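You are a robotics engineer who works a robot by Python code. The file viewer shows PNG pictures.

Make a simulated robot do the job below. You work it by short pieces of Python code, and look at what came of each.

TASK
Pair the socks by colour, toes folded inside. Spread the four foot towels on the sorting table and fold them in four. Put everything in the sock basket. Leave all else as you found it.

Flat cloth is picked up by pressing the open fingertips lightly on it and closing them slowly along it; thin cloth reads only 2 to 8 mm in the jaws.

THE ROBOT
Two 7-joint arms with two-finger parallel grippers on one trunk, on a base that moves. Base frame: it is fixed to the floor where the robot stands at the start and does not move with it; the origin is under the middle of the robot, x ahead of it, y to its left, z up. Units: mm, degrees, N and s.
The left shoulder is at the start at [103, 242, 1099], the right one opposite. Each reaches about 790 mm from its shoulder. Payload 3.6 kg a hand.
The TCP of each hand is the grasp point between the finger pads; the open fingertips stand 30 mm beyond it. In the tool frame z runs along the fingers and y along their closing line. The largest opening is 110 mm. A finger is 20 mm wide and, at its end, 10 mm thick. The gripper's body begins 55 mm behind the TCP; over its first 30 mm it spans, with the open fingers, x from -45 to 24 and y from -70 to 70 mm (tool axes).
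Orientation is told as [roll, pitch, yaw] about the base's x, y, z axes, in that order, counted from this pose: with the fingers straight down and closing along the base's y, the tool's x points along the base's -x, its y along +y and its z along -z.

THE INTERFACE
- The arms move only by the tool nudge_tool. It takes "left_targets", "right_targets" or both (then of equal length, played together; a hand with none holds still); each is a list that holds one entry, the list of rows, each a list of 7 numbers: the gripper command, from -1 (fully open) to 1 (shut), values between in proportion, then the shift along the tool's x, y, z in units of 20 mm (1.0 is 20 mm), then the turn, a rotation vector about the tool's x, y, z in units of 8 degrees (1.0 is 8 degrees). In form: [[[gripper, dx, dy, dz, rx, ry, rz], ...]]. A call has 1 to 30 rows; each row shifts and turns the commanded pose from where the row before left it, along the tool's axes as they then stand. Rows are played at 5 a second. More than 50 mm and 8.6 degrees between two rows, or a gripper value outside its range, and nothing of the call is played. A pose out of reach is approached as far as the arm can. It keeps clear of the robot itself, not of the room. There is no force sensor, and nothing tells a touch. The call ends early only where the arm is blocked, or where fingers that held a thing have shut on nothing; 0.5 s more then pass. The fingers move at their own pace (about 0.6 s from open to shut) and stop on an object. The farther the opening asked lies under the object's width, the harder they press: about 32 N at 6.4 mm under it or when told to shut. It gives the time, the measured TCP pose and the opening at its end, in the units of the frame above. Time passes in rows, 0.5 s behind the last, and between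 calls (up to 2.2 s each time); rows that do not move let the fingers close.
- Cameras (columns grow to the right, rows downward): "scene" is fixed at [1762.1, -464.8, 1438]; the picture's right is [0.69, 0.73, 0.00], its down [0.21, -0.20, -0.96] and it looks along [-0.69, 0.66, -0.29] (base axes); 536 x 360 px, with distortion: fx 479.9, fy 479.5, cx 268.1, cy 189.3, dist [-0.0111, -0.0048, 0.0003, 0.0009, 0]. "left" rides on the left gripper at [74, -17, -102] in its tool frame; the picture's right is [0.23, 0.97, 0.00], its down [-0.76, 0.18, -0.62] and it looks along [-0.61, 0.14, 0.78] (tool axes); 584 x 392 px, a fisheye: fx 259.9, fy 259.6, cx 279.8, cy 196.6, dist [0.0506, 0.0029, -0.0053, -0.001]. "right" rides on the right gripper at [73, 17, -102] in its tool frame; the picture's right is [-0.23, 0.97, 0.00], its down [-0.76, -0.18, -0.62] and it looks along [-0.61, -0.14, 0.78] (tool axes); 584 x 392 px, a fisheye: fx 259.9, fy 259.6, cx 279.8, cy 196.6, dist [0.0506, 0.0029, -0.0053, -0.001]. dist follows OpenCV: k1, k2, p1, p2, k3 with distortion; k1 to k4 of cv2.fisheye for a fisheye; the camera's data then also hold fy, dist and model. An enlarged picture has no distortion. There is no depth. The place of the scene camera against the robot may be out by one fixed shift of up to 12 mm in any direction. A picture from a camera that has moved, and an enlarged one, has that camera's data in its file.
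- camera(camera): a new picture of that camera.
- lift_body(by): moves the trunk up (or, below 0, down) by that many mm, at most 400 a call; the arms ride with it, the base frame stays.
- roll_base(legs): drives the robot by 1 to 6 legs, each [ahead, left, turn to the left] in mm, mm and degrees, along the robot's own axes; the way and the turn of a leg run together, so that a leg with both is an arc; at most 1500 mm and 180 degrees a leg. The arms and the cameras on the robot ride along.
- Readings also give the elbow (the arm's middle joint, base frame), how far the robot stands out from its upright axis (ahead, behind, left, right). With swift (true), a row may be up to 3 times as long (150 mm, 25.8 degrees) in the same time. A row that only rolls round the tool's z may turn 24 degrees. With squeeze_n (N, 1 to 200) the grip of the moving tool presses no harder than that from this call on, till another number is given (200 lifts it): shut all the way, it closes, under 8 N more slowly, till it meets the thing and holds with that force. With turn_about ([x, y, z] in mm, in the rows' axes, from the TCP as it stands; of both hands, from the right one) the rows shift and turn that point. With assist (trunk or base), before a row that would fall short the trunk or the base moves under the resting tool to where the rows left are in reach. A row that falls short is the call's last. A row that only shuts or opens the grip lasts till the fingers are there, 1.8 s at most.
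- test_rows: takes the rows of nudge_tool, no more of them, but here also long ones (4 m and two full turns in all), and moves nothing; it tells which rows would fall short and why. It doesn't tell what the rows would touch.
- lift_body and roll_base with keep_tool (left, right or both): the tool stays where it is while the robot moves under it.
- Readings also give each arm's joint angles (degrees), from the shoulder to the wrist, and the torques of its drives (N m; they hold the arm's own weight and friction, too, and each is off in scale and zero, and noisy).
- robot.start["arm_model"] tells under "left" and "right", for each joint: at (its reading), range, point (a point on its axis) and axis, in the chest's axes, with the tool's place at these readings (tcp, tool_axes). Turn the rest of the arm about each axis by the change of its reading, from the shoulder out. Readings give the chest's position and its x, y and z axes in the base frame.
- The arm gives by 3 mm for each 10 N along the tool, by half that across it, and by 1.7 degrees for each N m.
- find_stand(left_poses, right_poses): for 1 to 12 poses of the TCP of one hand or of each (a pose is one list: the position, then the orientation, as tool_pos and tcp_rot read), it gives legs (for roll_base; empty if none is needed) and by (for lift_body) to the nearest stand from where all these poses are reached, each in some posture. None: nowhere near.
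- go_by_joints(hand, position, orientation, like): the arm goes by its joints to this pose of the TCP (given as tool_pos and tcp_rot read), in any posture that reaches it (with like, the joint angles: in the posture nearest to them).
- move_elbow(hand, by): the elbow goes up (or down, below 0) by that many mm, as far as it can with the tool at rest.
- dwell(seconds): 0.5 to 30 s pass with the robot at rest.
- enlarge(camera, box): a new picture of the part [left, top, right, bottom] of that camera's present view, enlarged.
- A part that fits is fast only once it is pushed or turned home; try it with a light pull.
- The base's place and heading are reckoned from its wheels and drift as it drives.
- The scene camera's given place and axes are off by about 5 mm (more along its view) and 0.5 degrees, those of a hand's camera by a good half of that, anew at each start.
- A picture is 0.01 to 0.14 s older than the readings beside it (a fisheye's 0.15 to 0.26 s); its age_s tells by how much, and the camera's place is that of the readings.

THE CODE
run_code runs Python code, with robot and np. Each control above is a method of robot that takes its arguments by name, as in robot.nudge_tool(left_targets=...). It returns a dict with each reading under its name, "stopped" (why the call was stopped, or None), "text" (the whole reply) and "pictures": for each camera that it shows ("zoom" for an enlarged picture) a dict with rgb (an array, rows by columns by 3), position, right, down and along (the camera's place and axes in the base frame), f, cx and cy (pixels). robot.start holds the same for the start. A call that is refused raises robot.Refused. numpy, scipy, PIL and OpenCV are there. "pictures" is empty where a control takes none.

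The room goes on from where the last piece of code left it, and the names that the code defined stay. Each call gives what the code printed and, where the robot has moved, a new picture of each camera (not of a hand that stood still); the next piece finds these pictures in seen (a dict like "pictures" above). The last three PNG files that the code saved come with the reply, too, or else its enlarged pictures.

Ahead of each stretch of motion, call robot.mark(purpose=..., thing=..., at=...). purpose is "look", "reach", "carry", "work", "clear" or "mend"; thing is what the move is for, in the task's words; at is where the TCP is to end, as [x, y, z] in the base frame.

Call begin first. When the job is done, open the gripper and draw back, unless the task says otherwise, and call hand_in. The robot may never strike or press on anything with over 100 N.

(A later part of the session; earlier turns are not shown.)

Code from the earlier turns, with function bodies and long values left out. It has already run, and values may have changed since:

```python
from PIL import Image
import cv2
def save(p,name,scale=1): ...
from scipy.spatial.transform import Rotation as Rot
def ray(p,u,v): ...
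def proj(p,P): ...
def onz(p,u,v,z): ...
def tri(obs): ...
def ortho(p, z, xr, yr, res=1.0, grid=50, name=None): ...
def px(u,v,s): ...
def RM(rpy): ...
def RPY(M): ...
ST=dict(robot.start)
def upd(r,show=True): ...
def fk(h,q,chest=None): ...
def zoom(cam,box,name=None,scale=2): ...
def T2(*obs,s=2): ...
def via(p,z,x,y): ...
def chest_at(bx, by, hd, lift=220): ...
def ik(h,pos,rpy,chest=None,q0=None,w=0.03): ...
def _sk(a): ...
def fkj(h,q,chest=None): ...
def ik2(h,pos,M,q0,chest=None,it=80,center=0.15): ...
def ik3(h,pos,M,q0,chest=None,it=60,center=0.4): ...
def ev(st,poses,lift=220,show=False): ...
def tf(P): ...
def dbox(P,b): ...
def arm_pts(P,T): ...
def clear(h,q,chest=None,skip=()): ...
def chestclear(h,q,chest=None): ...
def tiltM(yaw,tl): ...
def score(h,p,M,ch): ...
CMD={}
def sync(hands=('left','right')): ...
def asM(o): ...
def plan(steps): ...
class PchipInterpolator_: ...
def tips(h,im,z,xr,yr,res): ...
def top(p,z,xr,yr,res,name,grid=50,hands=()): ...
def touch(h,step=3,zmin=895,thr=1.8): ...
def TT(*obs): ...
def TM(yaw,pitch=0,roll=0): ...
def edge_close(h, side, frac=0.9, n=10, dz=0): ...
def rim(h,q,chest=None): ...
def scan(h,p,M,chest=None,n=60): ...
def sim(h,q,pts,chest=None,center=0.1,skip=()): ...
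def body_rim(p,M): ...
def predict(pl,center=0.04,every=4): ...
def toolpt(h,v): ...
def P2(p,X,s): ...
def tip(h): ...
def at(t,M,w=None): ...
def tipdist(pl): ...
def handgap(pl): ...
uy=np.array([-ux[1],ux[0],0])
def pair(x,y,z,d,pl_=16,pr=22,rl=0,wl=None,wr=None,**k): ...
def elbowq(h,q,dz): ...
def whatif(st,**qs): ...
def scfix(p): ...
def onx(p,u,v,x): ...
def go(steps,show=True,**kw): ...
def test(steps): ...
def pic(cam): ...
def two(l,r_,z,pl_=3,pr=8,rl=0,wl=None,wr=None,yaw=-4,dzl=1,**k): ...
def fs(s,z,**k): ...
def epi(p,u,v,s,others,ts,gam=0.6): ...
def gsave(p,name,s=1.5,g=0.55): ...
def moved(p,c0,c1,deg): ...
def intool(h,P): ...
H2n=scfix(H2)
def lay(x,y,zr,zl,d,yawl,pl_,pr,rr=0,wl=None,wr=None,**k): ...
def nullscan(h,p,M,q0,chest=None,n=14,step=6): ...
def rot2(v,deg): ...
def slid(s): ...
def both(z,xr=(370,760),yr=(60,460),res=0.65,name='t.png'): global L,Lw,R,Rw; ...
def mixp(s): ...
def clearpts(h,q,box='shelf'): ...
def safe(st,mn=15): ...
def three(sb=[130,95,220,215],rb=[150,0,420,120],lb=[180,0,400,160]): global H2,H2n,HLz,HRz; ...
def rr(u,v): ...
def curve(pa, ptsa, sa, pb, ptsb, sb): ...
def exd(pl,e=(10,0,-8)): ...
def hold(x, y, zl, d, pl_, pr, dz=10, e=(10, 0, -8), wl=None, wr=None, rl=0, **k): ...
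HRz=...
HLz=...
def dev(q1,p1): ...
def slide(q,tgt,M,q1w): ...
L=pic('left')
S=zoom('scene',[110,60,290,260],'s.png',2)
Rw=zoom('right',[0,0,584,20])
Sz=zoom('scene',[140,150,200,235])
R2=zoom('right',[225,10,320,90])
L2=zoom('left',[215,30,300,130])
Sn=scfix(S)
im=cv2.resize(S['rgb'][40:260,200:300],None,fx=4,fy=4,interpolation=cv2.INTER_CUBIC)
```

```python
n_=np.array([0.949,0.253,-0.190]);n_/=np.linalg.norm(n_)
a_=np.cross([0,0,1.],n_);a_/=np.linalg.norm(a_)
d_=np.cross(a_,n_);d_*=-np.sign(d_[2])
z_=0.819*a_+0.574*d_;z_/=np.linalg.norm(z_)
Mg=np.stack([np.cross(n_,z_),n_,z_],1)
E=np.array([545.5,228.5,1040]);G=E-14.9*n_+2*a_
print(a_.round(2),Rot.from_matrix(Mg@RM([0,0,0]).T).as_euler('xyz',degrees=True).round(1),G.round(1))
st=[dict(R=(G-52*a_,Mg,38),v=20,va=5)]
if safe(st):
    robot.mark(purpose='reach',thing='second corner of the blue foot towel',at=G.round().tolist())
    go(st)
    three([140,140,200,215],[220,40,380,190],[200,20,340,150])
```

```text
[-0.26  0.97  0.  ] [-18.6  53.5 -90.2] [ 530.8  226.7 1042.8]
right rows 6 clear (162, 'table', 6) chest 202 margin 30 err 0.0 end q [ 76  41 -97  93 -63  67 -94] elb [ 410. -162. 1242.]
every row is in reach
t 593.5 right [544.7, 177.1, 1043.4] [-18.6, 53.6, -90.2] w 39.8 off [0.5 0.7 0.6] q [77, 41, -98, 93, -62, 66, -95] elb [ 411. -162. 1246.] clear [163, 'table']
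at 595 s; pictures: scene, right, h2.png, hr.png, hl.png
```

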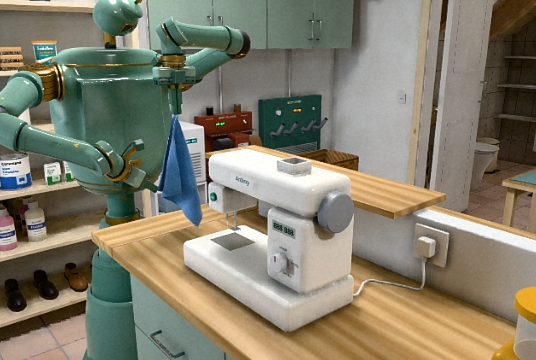

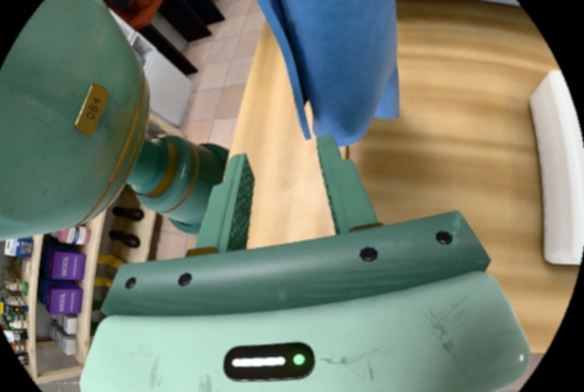

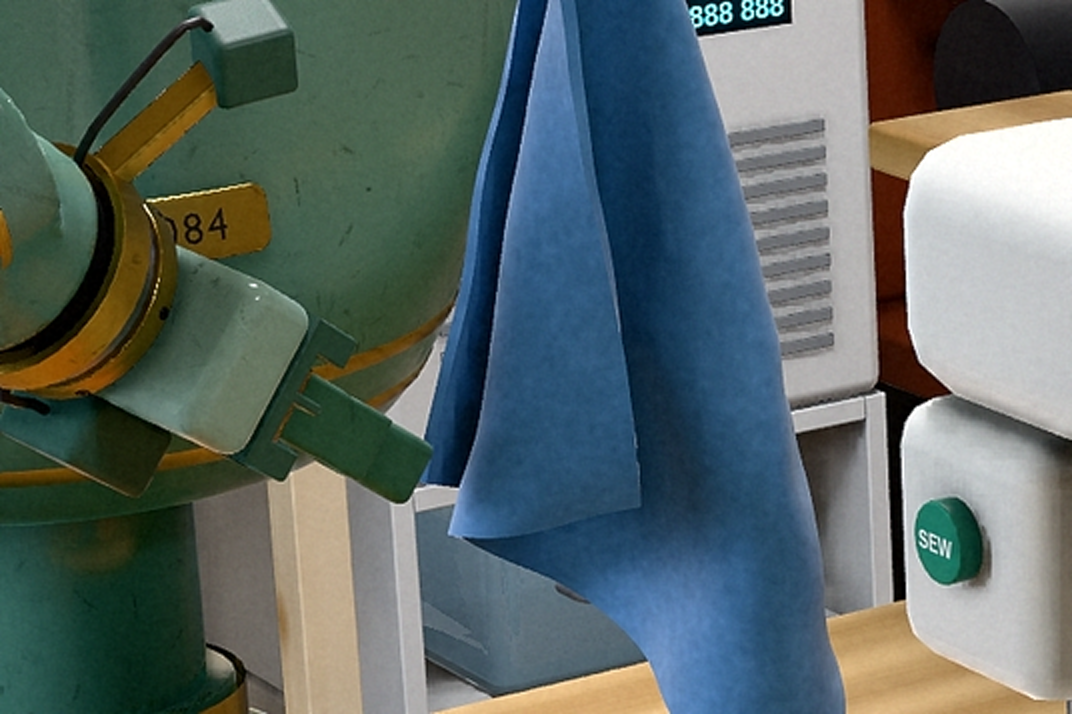

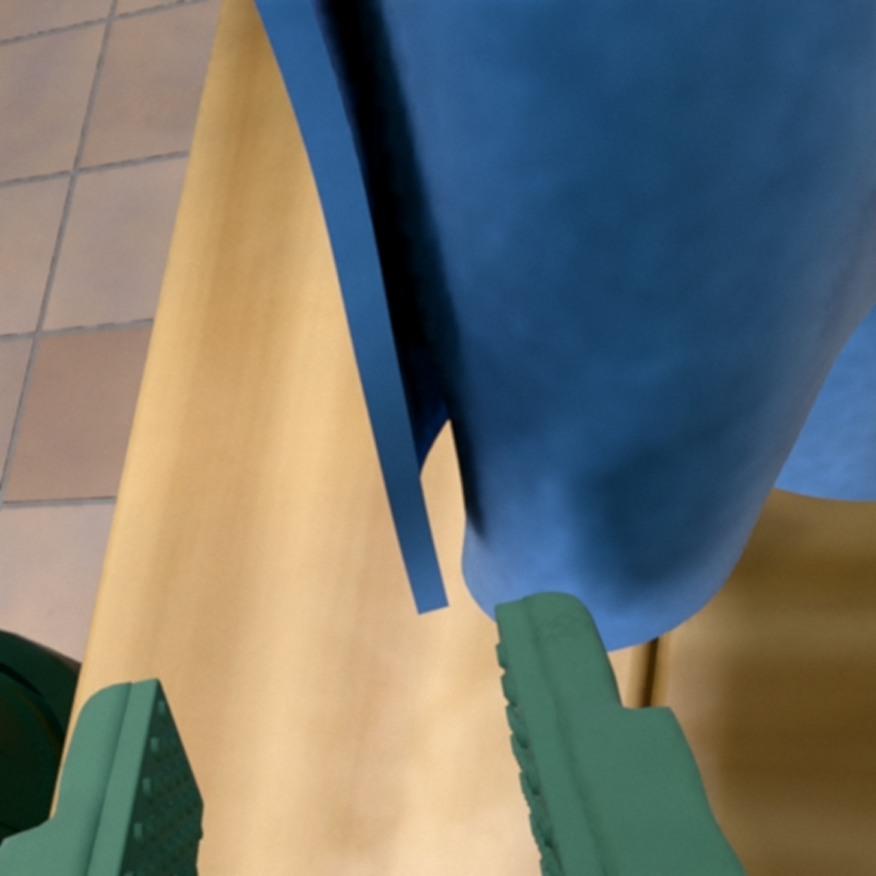

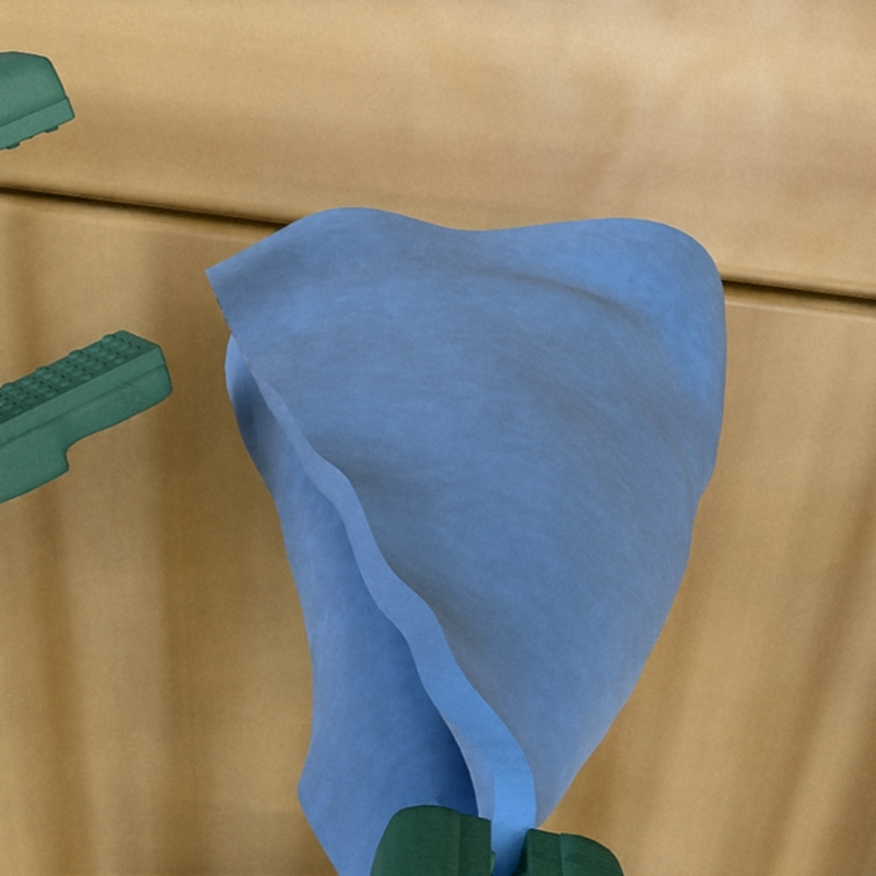

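```python
A1=TT((HRz,432,609,1.5),(H2n,424,484,2));A2=TT((HRz,432,609,1.5),(HLz,206,271,1.5))
print(A1,intool('right',A1[0]),A2,intool('right',A2[0]))
curve(HRz,[(410,500),(385,400),(360,280),(335,150)],1.5,H2n,[(424,484),(435,400),(452,320),(470,230),(490,130)],2)
for x in (10,-10):
    print('tip',toolpt('right',[x,19.9,30]).round(1),(proj(HRz,toolpt('right',[x,19.9,30]))*1.5).round(),(proj(H2n,toolpt('right',[x,29.9,30]))*2).round(),(proj(HLz,toolpt('right',[x,19.9,30]))*1.5).round())
print(TT((HRz,497,604,1.5),(HLz,158,346,1.5)))
print(a_@toolpt('right',[10,19.9,30]),a_@toolpt('right',[-10,19.9,30]),a_@A1[0],a_@A2[0])
```

```text
(array([ 542.8,  222.2, 1009.1]), [3.8, 3.8]) [-0.8 16.1 54.3] (array([ 542.7,  215.8, 1013.6]), [0.7, 0.7]) [-1.  13.6 47. ]
(410, 500) (array([ 540. ,  230. , 1017.7]), [0.1, 0.1])
(385, 400) (array([ 542.3,  232.6, 1035.8]), [0.1, 0.1])
(360, 280) (array([ 544.4,  236.4, 1051.6]), [0.1, 0.1])
(335, 150) (array([ 546.6,  239.4, 1065.8]), [0.1, 0.1])
tip [ 554.1  211.  1030.8] [475. 580.] [418. 447.] [177. 345.]
tip [ 554.1  199.1 1014.7] [499. 725.] [388. 505.] [137. 329.]
(array([ 555.7,  207.4, 1030.2]), [1.3, 1.3])
61.13691677051275 49.679816771636965 74.87627009921307 68.71801827174276
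at 595 s; pictures: none, as the robot has not moved
```

```python
P0=CMD['right']['p'].copy()
st=[dict(R=(P0+13*a_-3*n_,Mg,38),n=2),dict(R=(P0+31*a_-5*n_,Mg,38),n=3),dict(R=(P0+48*a_-11*n_,Mg,38),n=3)]
go(st)
three([140,140,200,215],[220,40,380,220],[200,20,340,150])
```

```text
t 596.4 right [521.8, 219.7, 1045.3] [-18.4, 53.6, -90.1] w 39.8 off [ 0.4 -0.3  0.4] q [77, 38, -99, 99, -63, 58, -85] elb [ 420. -149. 1241.] clear [164, 'table']
at 598 s; pictures: scene, right, h2.png, hr.png, hl.png
```

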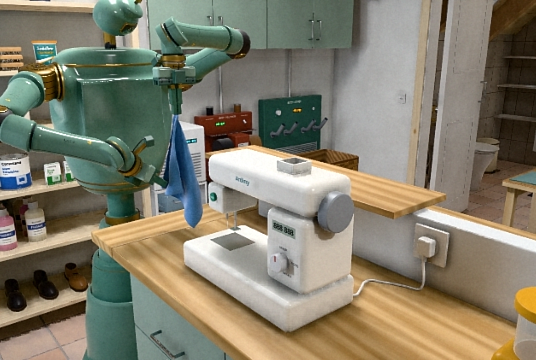

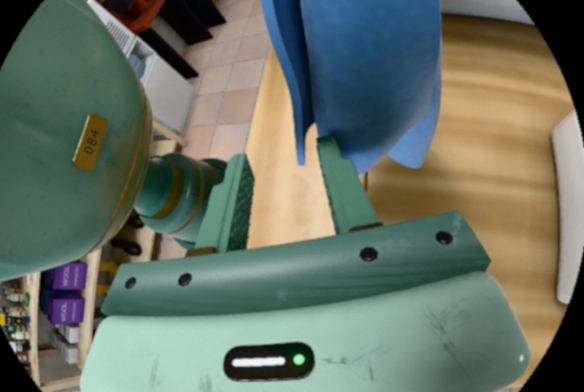

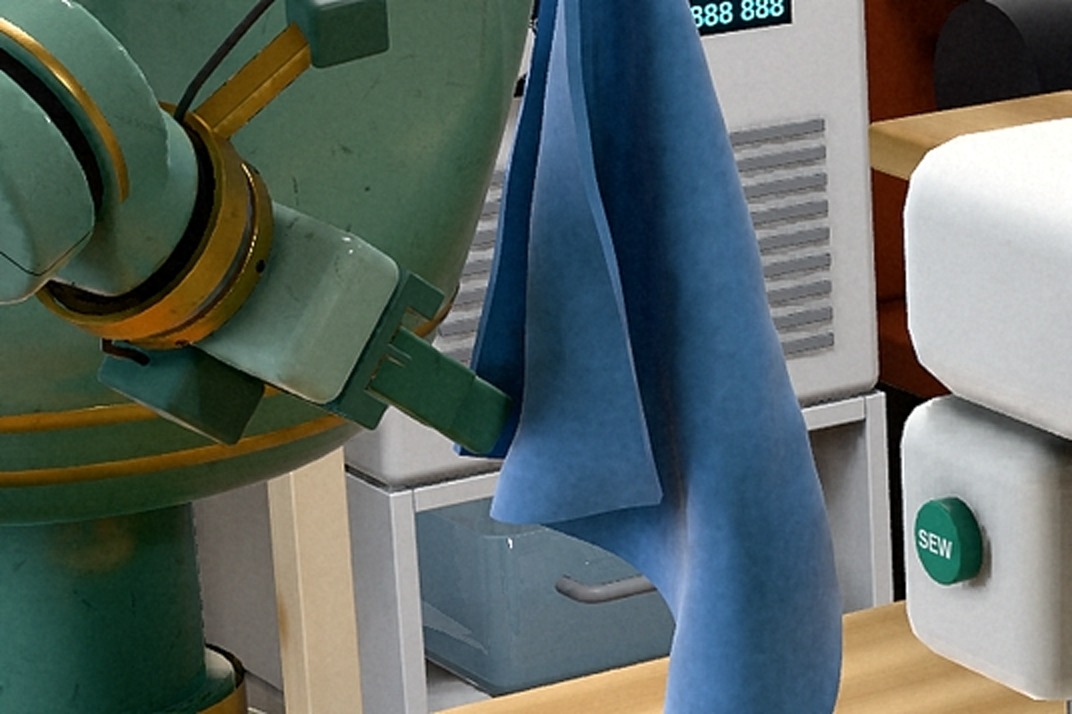

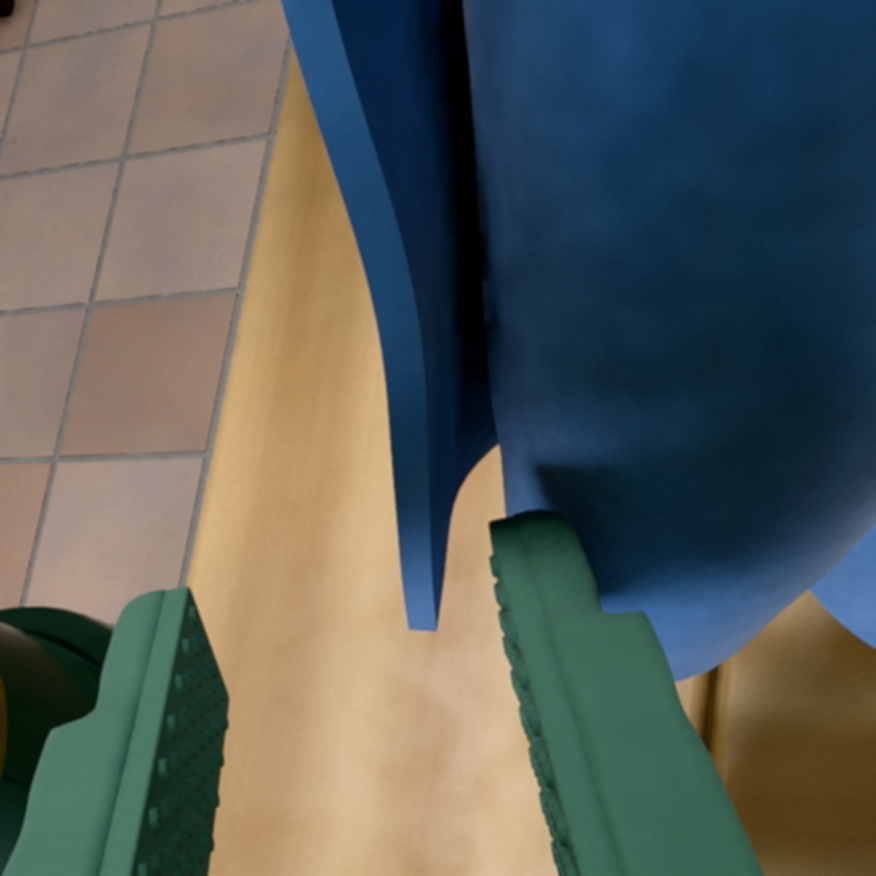

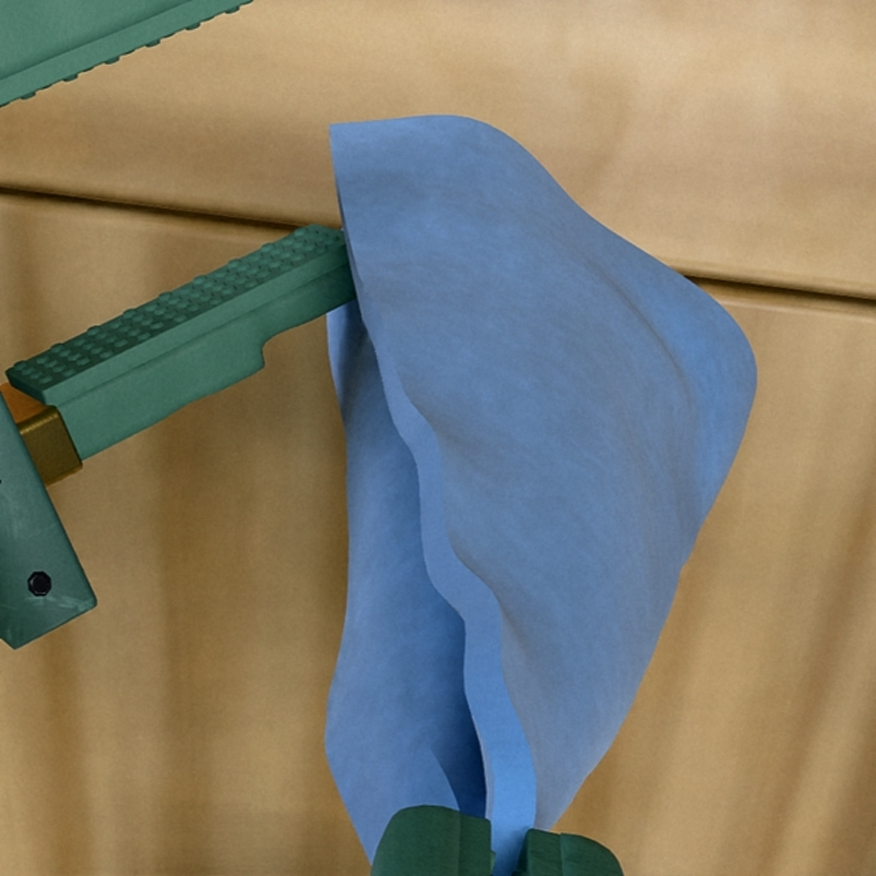

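```python
A1=TT((HRz,422,630,1.5),(H2n,455-14,455,2));A2=TT((HRz,422,630,1.5),(HLz,330,125,1.5))
print(A1,intool('right',A1[0]),A2,intool('right',A2[0]))
for u,v in [(418,540),(412,450),(400,330),(370,210)]:
    B=np.array([(330,125),(337,190),(350,260),(380,345),(405,420),(425,460)],float);s=np.r_[0,np.cumsum(np.linalg.norm(np.diff(B,axis=0),axis=1))];ss=np.linspace(0,s[-1],200);B=np.stack([np.interp(ss,s,B[:,i]) for i in (0,1)],1)
    rr=[TT((HRz,u,v,1.5),(HLz,b[0],b[1],1.5)) for b in B];i=int(np.argmin([x[1][0] for x in rr]));print((u,v),rr[i],intool('right',rr[i][0]))
    B=np.array([(441,455),(455,380),(475,260),(500,130)],float);s=np.r_[0,np.cumsum(np.linalg.norm(np.diff(B,axis=0),axis=1))];ss=np.linspace(0,s[-1],200);B=np.stack([np.interp(ss,s,B[:,i]) for i in (0,1)],1)
    rr=[TT((HRz,u,v,1.5),(H2n,b[0],b[1],2)) for b in B];i=int(np.argmin([x[1][0] for x in rr]));print('   S',rr[i],intool('right',rr[i][0]))
T1=TT((HRz,490,522,1.5),(HLz,345,238,1.5));print('tip',T1,intool('right',T1[0]))
```

```text
(array([ 519.4,  245.8, 1009.7]), [0.8, 0.8]) [-13.2  11.   40.7] (array([ 516.4,  244.4, 1007.4]), [2.4, 2.4]) [-15.9   8.2  41.9]
(418, 540) (array([ 526.3,  247.3, 1035.9]), [0.0, 0.0]) [ 8.8 13.  25. ]
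   S (array([ 524.7,  249.4, 1031.4]), [0.1, 0.1]) [ 6.4 12.9 29.6]
(412, 450) (array([ 530.7,  250.1, 1053.2]), [0.1, 0.1]) [24.4 14.6 16. ]
   S (array([ 530.1,  251.2, 1051.5]), [0.0, 0.0]) [23.7 14.7 18. ]
(400, 330) (array([ 534.6,  253.4, 1070.2]), [0.0, 0.0]) [40.1 16.   7.7]
   S (array([ 534.5,  253.3, 1070.2]), [0.1, 0.1]) [40.  15.9  7.7]
(370, 210) (array([ 536. ,  255.8, 1083.8]), [0.0, 0.0]) [52.4 15.4  1.4]
   S (array([ 535.7,  256.2, 1083.1]), [0.1, 0.1]) [52.1 15.3  2.2]
tip (array([ 533.6,  249.1, 1034. ]), [1.8, 1.8]) [ 8.4 20.7 25.1]
at 598 s; pictures: none, as the robot has not moved
```

```python
P1=CMD['right']['p'].copy()
st=[dict(R=(P1+19*d_-1*a_+1*n_,Mg,38),n=3)]
go(st)
three([140,140,200,215],[220,40,380,220],[200,20,340,150])
```

```text
t 598.7 right [519.5, 217.9, 1026.1] [-18.4, 53.7, -90.1] w 39.8 off [ 0.3 -0.5  0. ] q [74, 37, -99, 97, -64, 58, -87] elb [ 418. -147. 1230.] clear [146, 'table']
at 600 s; pictures: scene, right, h2.png, hr.png, hl.png
```

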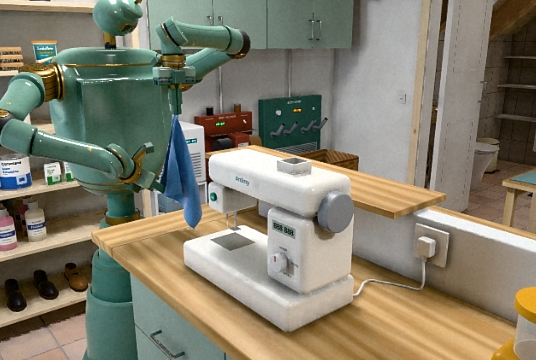

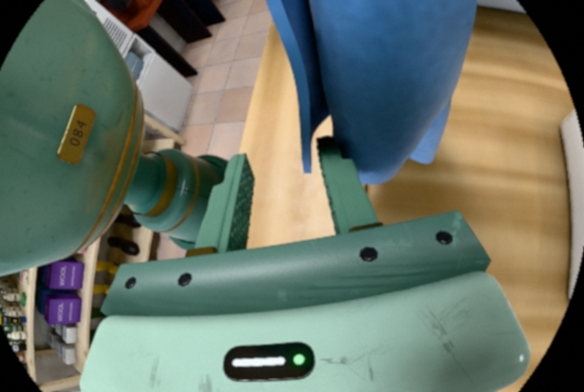

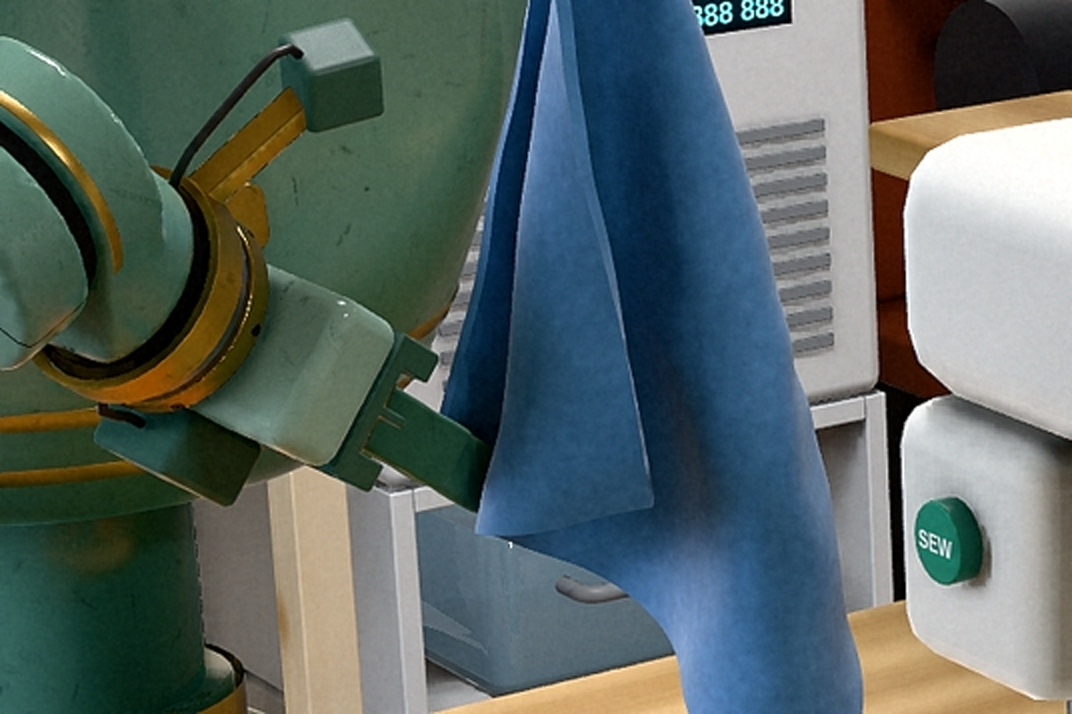

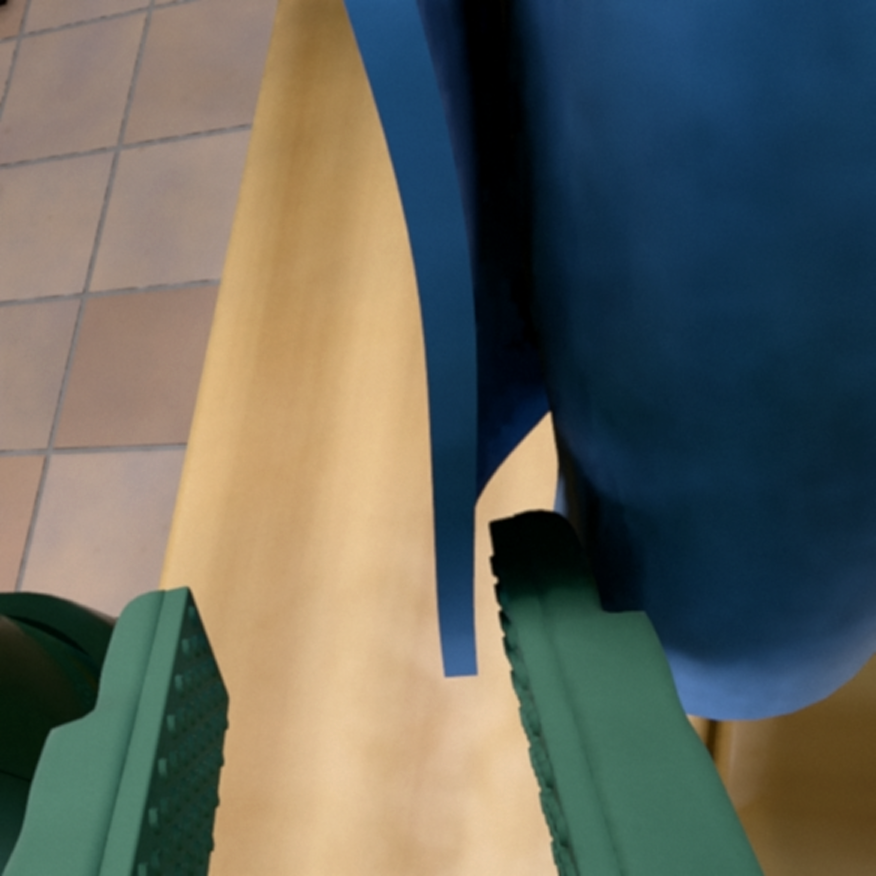

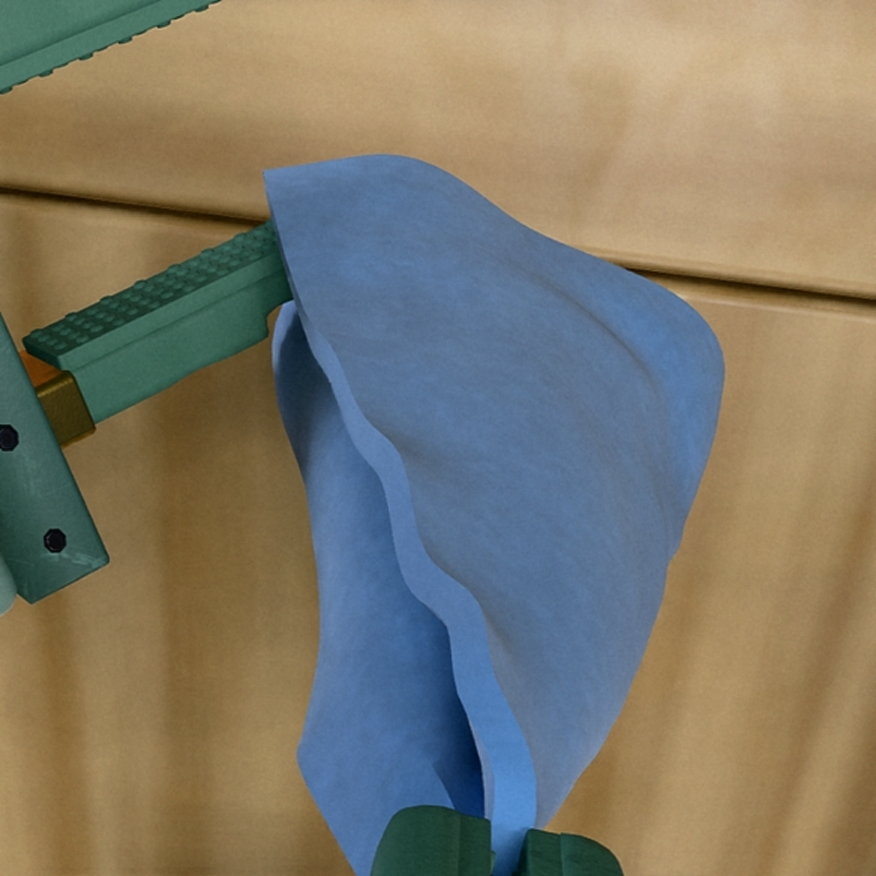

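```python
A2=TT((HRz,460,676,1.5),(HLz,263,171,1.5));print(A2,intool('right',A2[0]))
B=np.array([(263,171),(272,220),(290,290),(320,355),(350,420),(385,470)],float);s=np.r_[0,np.cumsum(np.linalg.norm(np.diff(B,axis=0),axis=1))];ss=np.linspace(0,s[-1],200);B=np.stack([np.interp(ss,s,B[:,i]) for i in (0,1)],1)
for u,v in [(457,600),(454,500),(452,380),(445,250)]:
    rr=[TT((HRz,u,v,1.5),(HLz,b[0],b[1],1.5)) for b in B];i=int(np.argmin([x[1][0] for x in rr]));print((u,v),rr[i],intool('right',rr[i][0]))
print('hem',intool('right',TT((HRz,478,500,1.5),(HLz,385,155,1.5))[0]))
```

```text
(array([ 525.7,  229.6, 1005.7]), [2.6, 2.6]) [-9.5 12.7 18.5]
(457, 600) (array([ 533.1,  233.1, 1027.5]), [0.0, 0.0]) [10.1 16.5  6.6]
(454, 500) (array([ 537.1,  236.8, 1044.4]), [0.0, 0.0]) [26.  18.1 -1.3]
(452, 380) (array([ 540.6,  240.6, 1059. ]), [0.0, 0.0]) [40.  19.6 -7.7]
(445, 250) (array([ 543. ,  244. , 1070.8]), [0.0, 0.0]) [ 51.5  20.6 -12.5]
hem [ 3.1 17.8 42.1]
at 600 s; pictures: none, as the robot has not moved
```

```python
P1=CMD['right']['p'].copy()
go([dict(R=(P1+15*n_+3*a_,Mg,0),n=5),dict(R=(None,None,0),n=1)])
three([140,140,200,215],[220,40,380,220],[200,20,340,150])
```

```text
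t 601.1 right [532.9, 225.2, 1023.2] [-18.5, 53.6, -90.2] w 2.8 off [ 0.3  0.1 -0. ] q [74, 35, -98, 93, -63, 59, -88] elb [ 425. -136. 1227.] clear [142, 'table']
at 602 s; pictures: scene, right, h2.png, hr.png, hl.png
```

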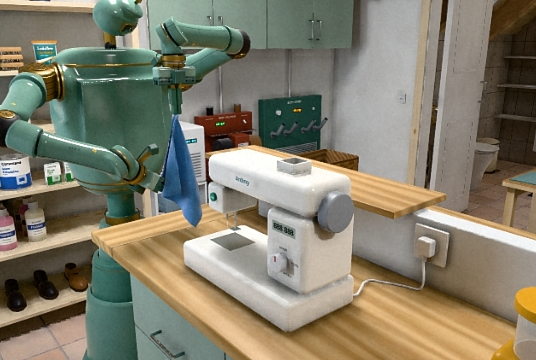

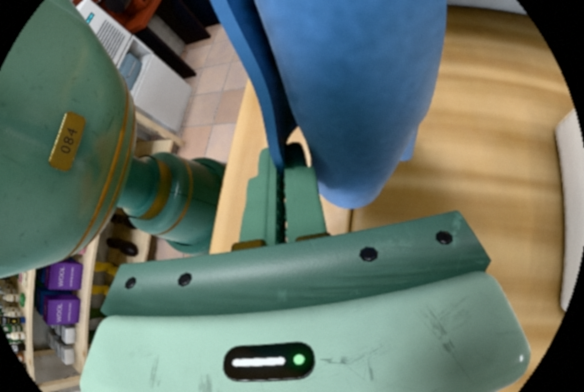

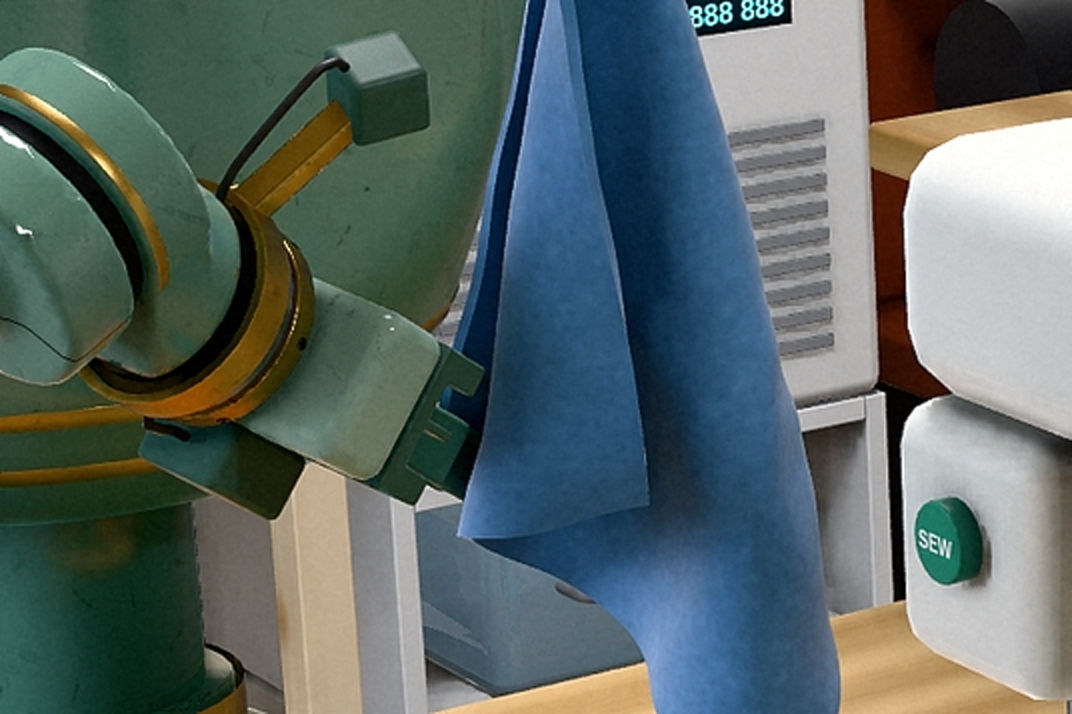

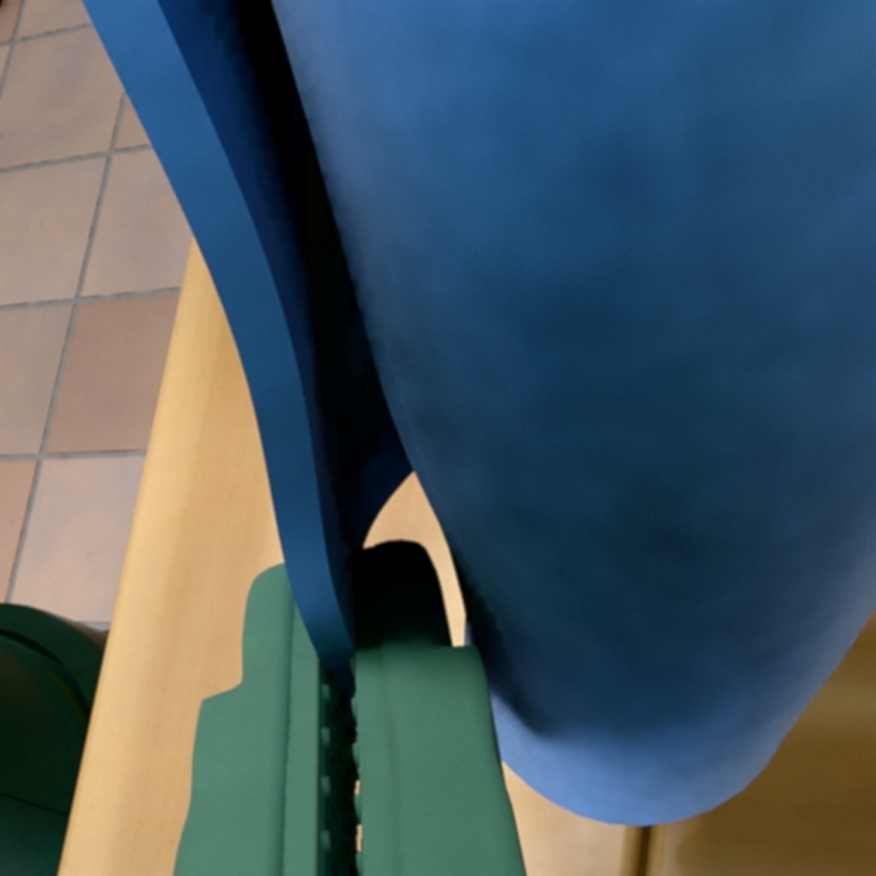

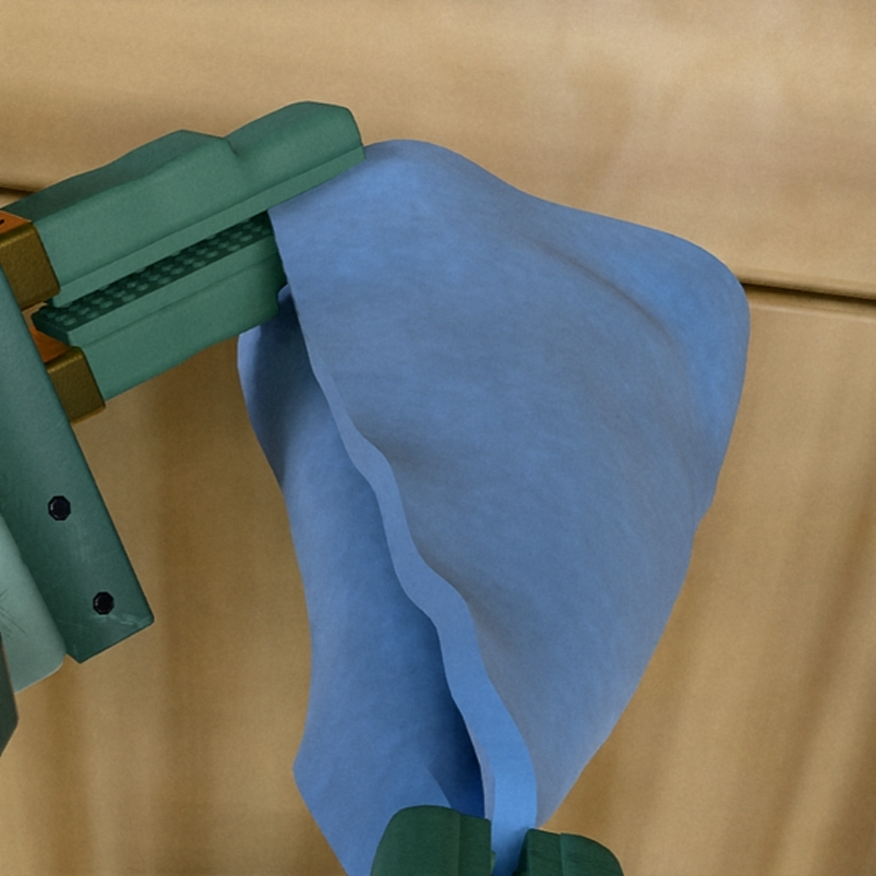

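```python
e_=(10,0,7)
print(np.linalg.norm(toolpt('left',[0,0,30])-toolpt('right',e_)))
def via(lt,Ml,ang,dx,Mr,d,**k):
    lt=np.array(lt,float);v=np.array([dx,0,0.])+(-uy*np.sin(np.radians(ang))+np.array([0,0,-np.cos(np.radians(ang))]))*np.sqrt(d*d-dx*dx)
    return dict(L=at(lt,Ml,0),R=(lt+v-Mr@np.array(e_,float),Mr,0),**k)
D=214
st=[via([590,298,1218],TM(22,3,0),36,-25,TM(-90,42,-6),D-2,v=22,va=6),
    via([635,318,1178],TM(60,12,0),66,-10,TM(-92,18,0),D-2,v=22,va=6),
    hold(705,228,1140,D,22,-6,dz=6,e=e_,wl=0,wr=0,v=22,va=6)]
pl=plan(st);print(exd(pl,e_),handgap(pl));print(safe(st,mn=10))
```

```text
219.33036052978605
[220, 218, 216, 214, 213, 213, 213, 212, 213, 213, 214, 215, 214, 213, 210, 208, 209, 211, 214] 73.0
left rows 18 clear (64, 'head', 18) chest 119 margin 27 err 0.0 end q [  90   29  -80   76 -109   97  -72] elb [ 513.  621. 1310.]
right rows 18 clear (84, 'head', 18) chest 143 margin 25 err 0.0 end q [ 113   13 -122   69  -93   93  -72] elb [ 472.  -34. 1410.]
every row is in reach
True
at 602 s; pictures: scene
```

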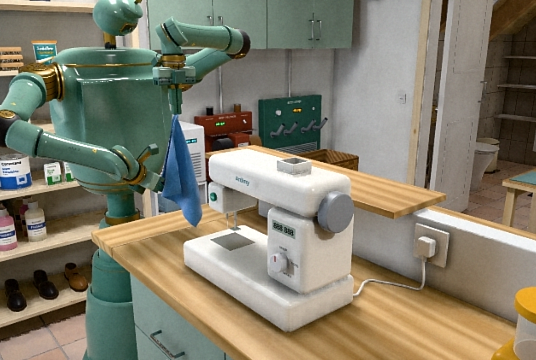

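```python
robot.mark(purpose='work',thing='spread the blue foot towel',at=[705,228,1170])
go(st)
S=zoom('scene',[130,110,270,250],'s.png',2)
L=pic('left');save(L,'l.png',1.5);R=pic('right');save(R,'r.png',1.5)
```

```text
t 605.7 left [711.7, 346.5, 1167.4] [-0.2, 21.8, 86.6] w 2.3 off [-0.1  0.5 -0.4] q [89, 28, -78, 76, -112, 98, -72] elb [ 513.  621. 1305.] clear [65, 'head']
t 605.7 right [698.3, 112.4, 1153.6] [0.1, -6.1, -93.6] w 2.8 off [-0.   0.4 -0.4] q [114, 13, -123, 69, -92, 92, -72] elb [ 471.  -33. 1414.] clear [84, 'head']
at 607 s; pictures: scene, right, left, s.png, l.png, r.png
```

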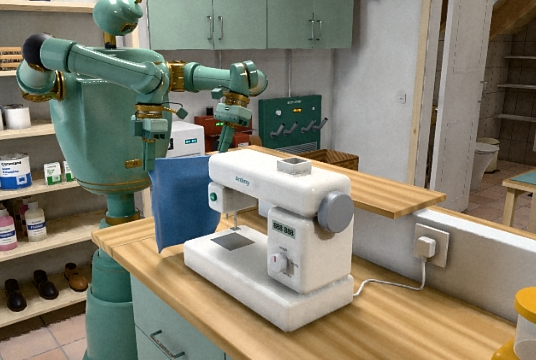

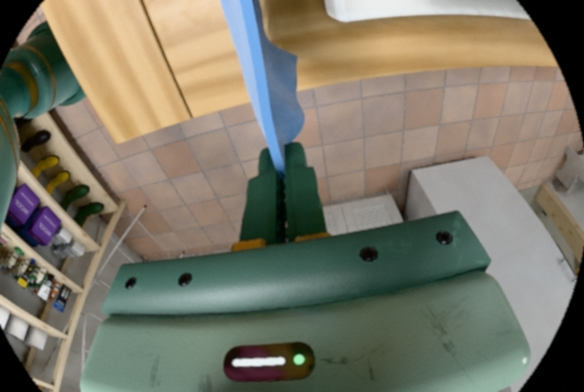

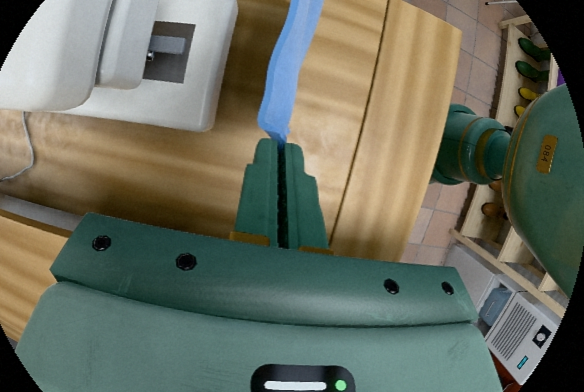

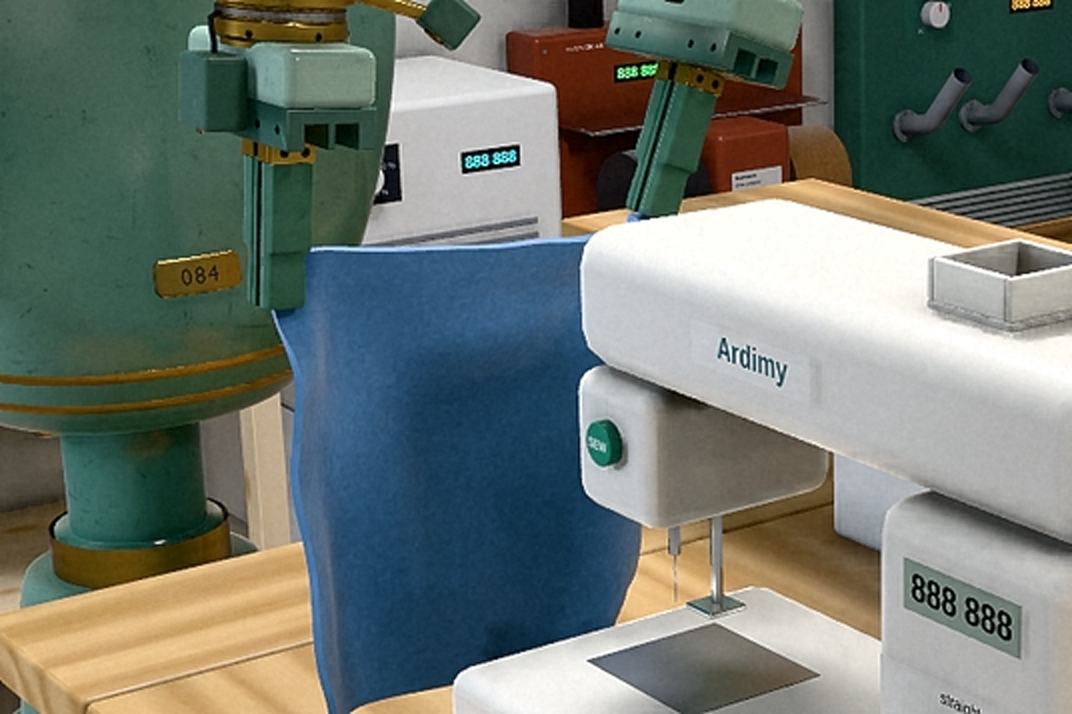

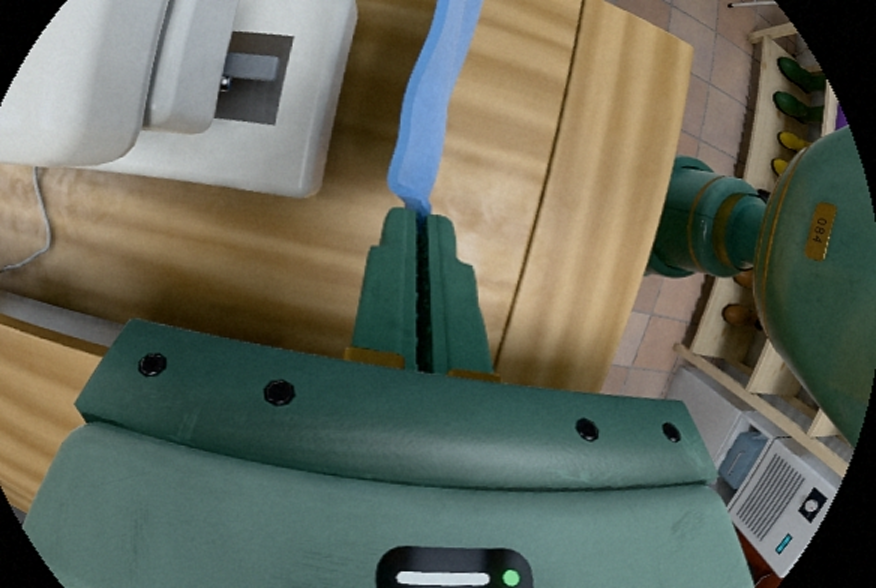

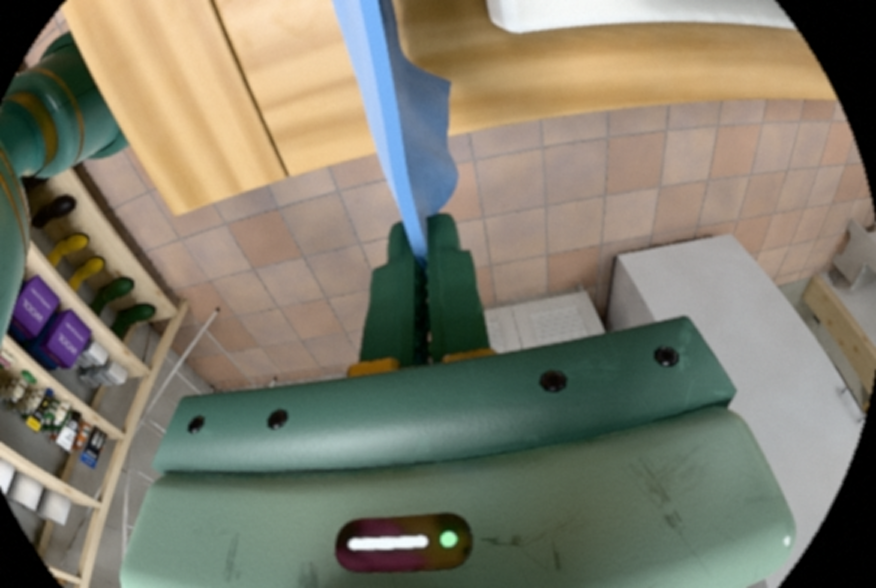

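```python
def H(x,y,z,d=D,pl_=22,pr=-6,**k): return hold(x,y,z,d,pl_,pr,dz=6,e=e_,wl=0,wr=0,**k)
st=[H(690,229,1116,v=14),H(662,231,1092,v=16),H(572,235,1000,v=20),H(508,239,932,v=18),H(483,240,905,v=14)]
pl=plan(st);print(exd(pl,e_));print(safe(st,mn=10))
for dz in (60,120):
    whatif(st,left=elbowq('left',ST['left_joint angles'],dz))
print([ (h,(pl[h]['P'][-1]+pl[h]['M'][-1][:,2]*30).round()) for h in pl])
```

```text
[214, 214, 214, 214, 214, 214, 214, 214, 214, 214, 214, 214, 214, 214, 214, 214, 214, 214, 214, 214, 214, 214, 214]
left rows 22 clear (-1, 'shelf', 22) chest 106 margin 24 err 0.0 end q [  54   45  -88  118 -140   71  -35] elb [ 421.  703. 1169.]
right rows 22 clear (81, 'head', 2) chest 108 margin 17 err 0.0 end q [  90   23 -130  113 -130   70  -12] elb [ 468.  -83. 1287.]
every row is in reach
False
left rows 22 clear (9, 'shelf', 22) chest 106 margin 26 err 0.0 end q [  76   42 -114  118 -132   52  -18] elb [ 467.  688. 1235.]
right rows 22 clear (81, 'head', 2) chest 108 margin 17 err 0.0 end q [  90   23 -130  113 -130   70  -12] elb [ 468.  -83. 1287.]
left rows 22 clear (14, 'shelf', 22) chest 106 margin 4 err 0.0 end q [  96   29 -140  118 -129   30    7] elb [ 509.  634. 1313.]
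right rows 22 clear (81, 'head', 2) chest 108 margin 17 err 0.0 end q [  90   23 -130  113 -130   70  -12] elb [ 468.  -83. 1287.]
[('left', array([489., 347., 905.])), ('right', array([476., 121., 889.]))]
at 609 s; pictures: scene
```

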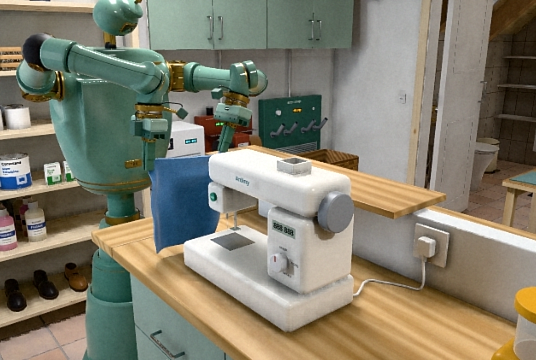

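```python
st=[H(690,229,1116,v=14),H(662,230,1092,v=16),H(572,232,1000,pl_=15,pr=-5,v=20),H(508,235,932,pl_=8,pr=-3,v=18),H(483,236,907,pl_=5,pr=-2,v=14),
    dict(L=at([456,345,890],TM(86.7,3,0),0),R=at([461,120,886],TM(-93.3,0,0),0),v=12)]
pl=plan(st);print(exd(pl,e_),handgap(pl));print(safe(st,mn=10))
for dz in (60,90):
    whatif(st,left=elbowq('left',ST['left_joint angles'],dz))
```

```text
[214, 214, 214, 214, 214, 214, 214, 214, 214, 214, 214, 214, 214, 214, 214, 214, 214, 214, 214, 214, 214, 214, 214, 214, 215, 215, 216] 42.0
left rows 26 clear (15, 'shelf', 26) chest 62 margin 12 err 0.0 end q [  64   31 -103  118 -152   91  -22] elb [ 471.  637. 1179.]
right rows 26 clear (81, 'head', 2) chest 101 margin 18 err 0.0 end q [  88   29 -129  117 -135   66  -11] elb [ 451. -114. 1276.]
every row is in reach
True
left rows 26 clear (45, 'shelf', 26) chest 62 margin 24 err 0.0 end q [  82   25 -122  118 -140   72   -5] elb [ 509.  606. 1247.]
right rows 26 clear (81, 'head', 2) chest 101 margin 18 err 0.0 end q [  88   29 -129  117 -135   66  -11] elb [ 451. -114. 1276.]
left rows 26 clear (59, 'shelf', 26) chest 62 margin 15 err 0.0 end q [  91   19 -132  118 -134   61    5] elb [ 524.  575. 1287.]
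right rows 26 clear (81, 'head', 2) chest 101 margin 18 err 0.0 end q [  88   29 -129  117 -135   66  -11] elb [ 451. -114. 1276.]
at 609 s; pictures: scene
```

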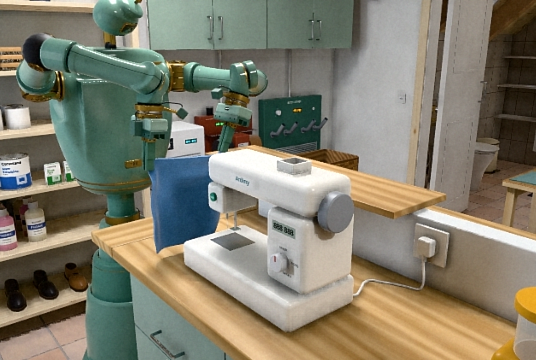

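```python
r=robot.move_elbow(hand='left',by=80);upd(r)
st=[H(690,229,1116,v=14),H(662,230,1092,v=16),H(572,232,1000,pl_=15,pr=-4,v=20),H(508,235,932,pl_=9,pr=-1,v=18)]
if safe(st,mn=15):
    go(st)
    S=zoom('scene',[90,130,250,270],'s.png',2)
    both(881)
```

```text
t 610.3 stopped: None
  left [711.6, 345.7, 1168.6] [-0.3, 21.8, 86.6] w 2.3 elb [509.0, 616.9, 1379.0] q [107, 28, -108, 76, -81, 78, -70]
  right [698.5, 111.1, 1154.0] [0.1, -6.0, -93.5] w 2.8 elb [471.1, -33.9, 1413.8] q [114, 14, -123, 70, -92, 92, -72]
left rows 19 clear (57, 'shelf', 17) chest 118 margin 23 err 0.0 end q [  93   28 -124  115 -122   59  -13] elb [ 513.  622. 1302.]
right rows 19 clear (81, 'head', 2) chest 134 margin 19 err 0.0 end q [  94   28 -128  113 -125   67  -19] elb [ 458. -109. 1304.]
every row is in reach
t 614.8 left [514.7, 346.4, 962.0] [0.0, 8.8, 86.6] w 2.3 off [ 0.3 -0.1  0.4] q [94, 27, -125, 115, -122, 58, -12] elb [ 514.  619. 1307.] clear [59, 'shelf']
t 614.8 right [501.4, 117.8, 945.1] [0.0, -0.9, -93.4] w 2.8 off [ 0.1 -0.6 -0.1] q [95, 27, -129, 113, -124, 65, -18] elb [ 459. -107. 1309.] clear [117, 'table']
at 615 s; pictures: scene, right, left, s.png, tmp.png, t.png
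```

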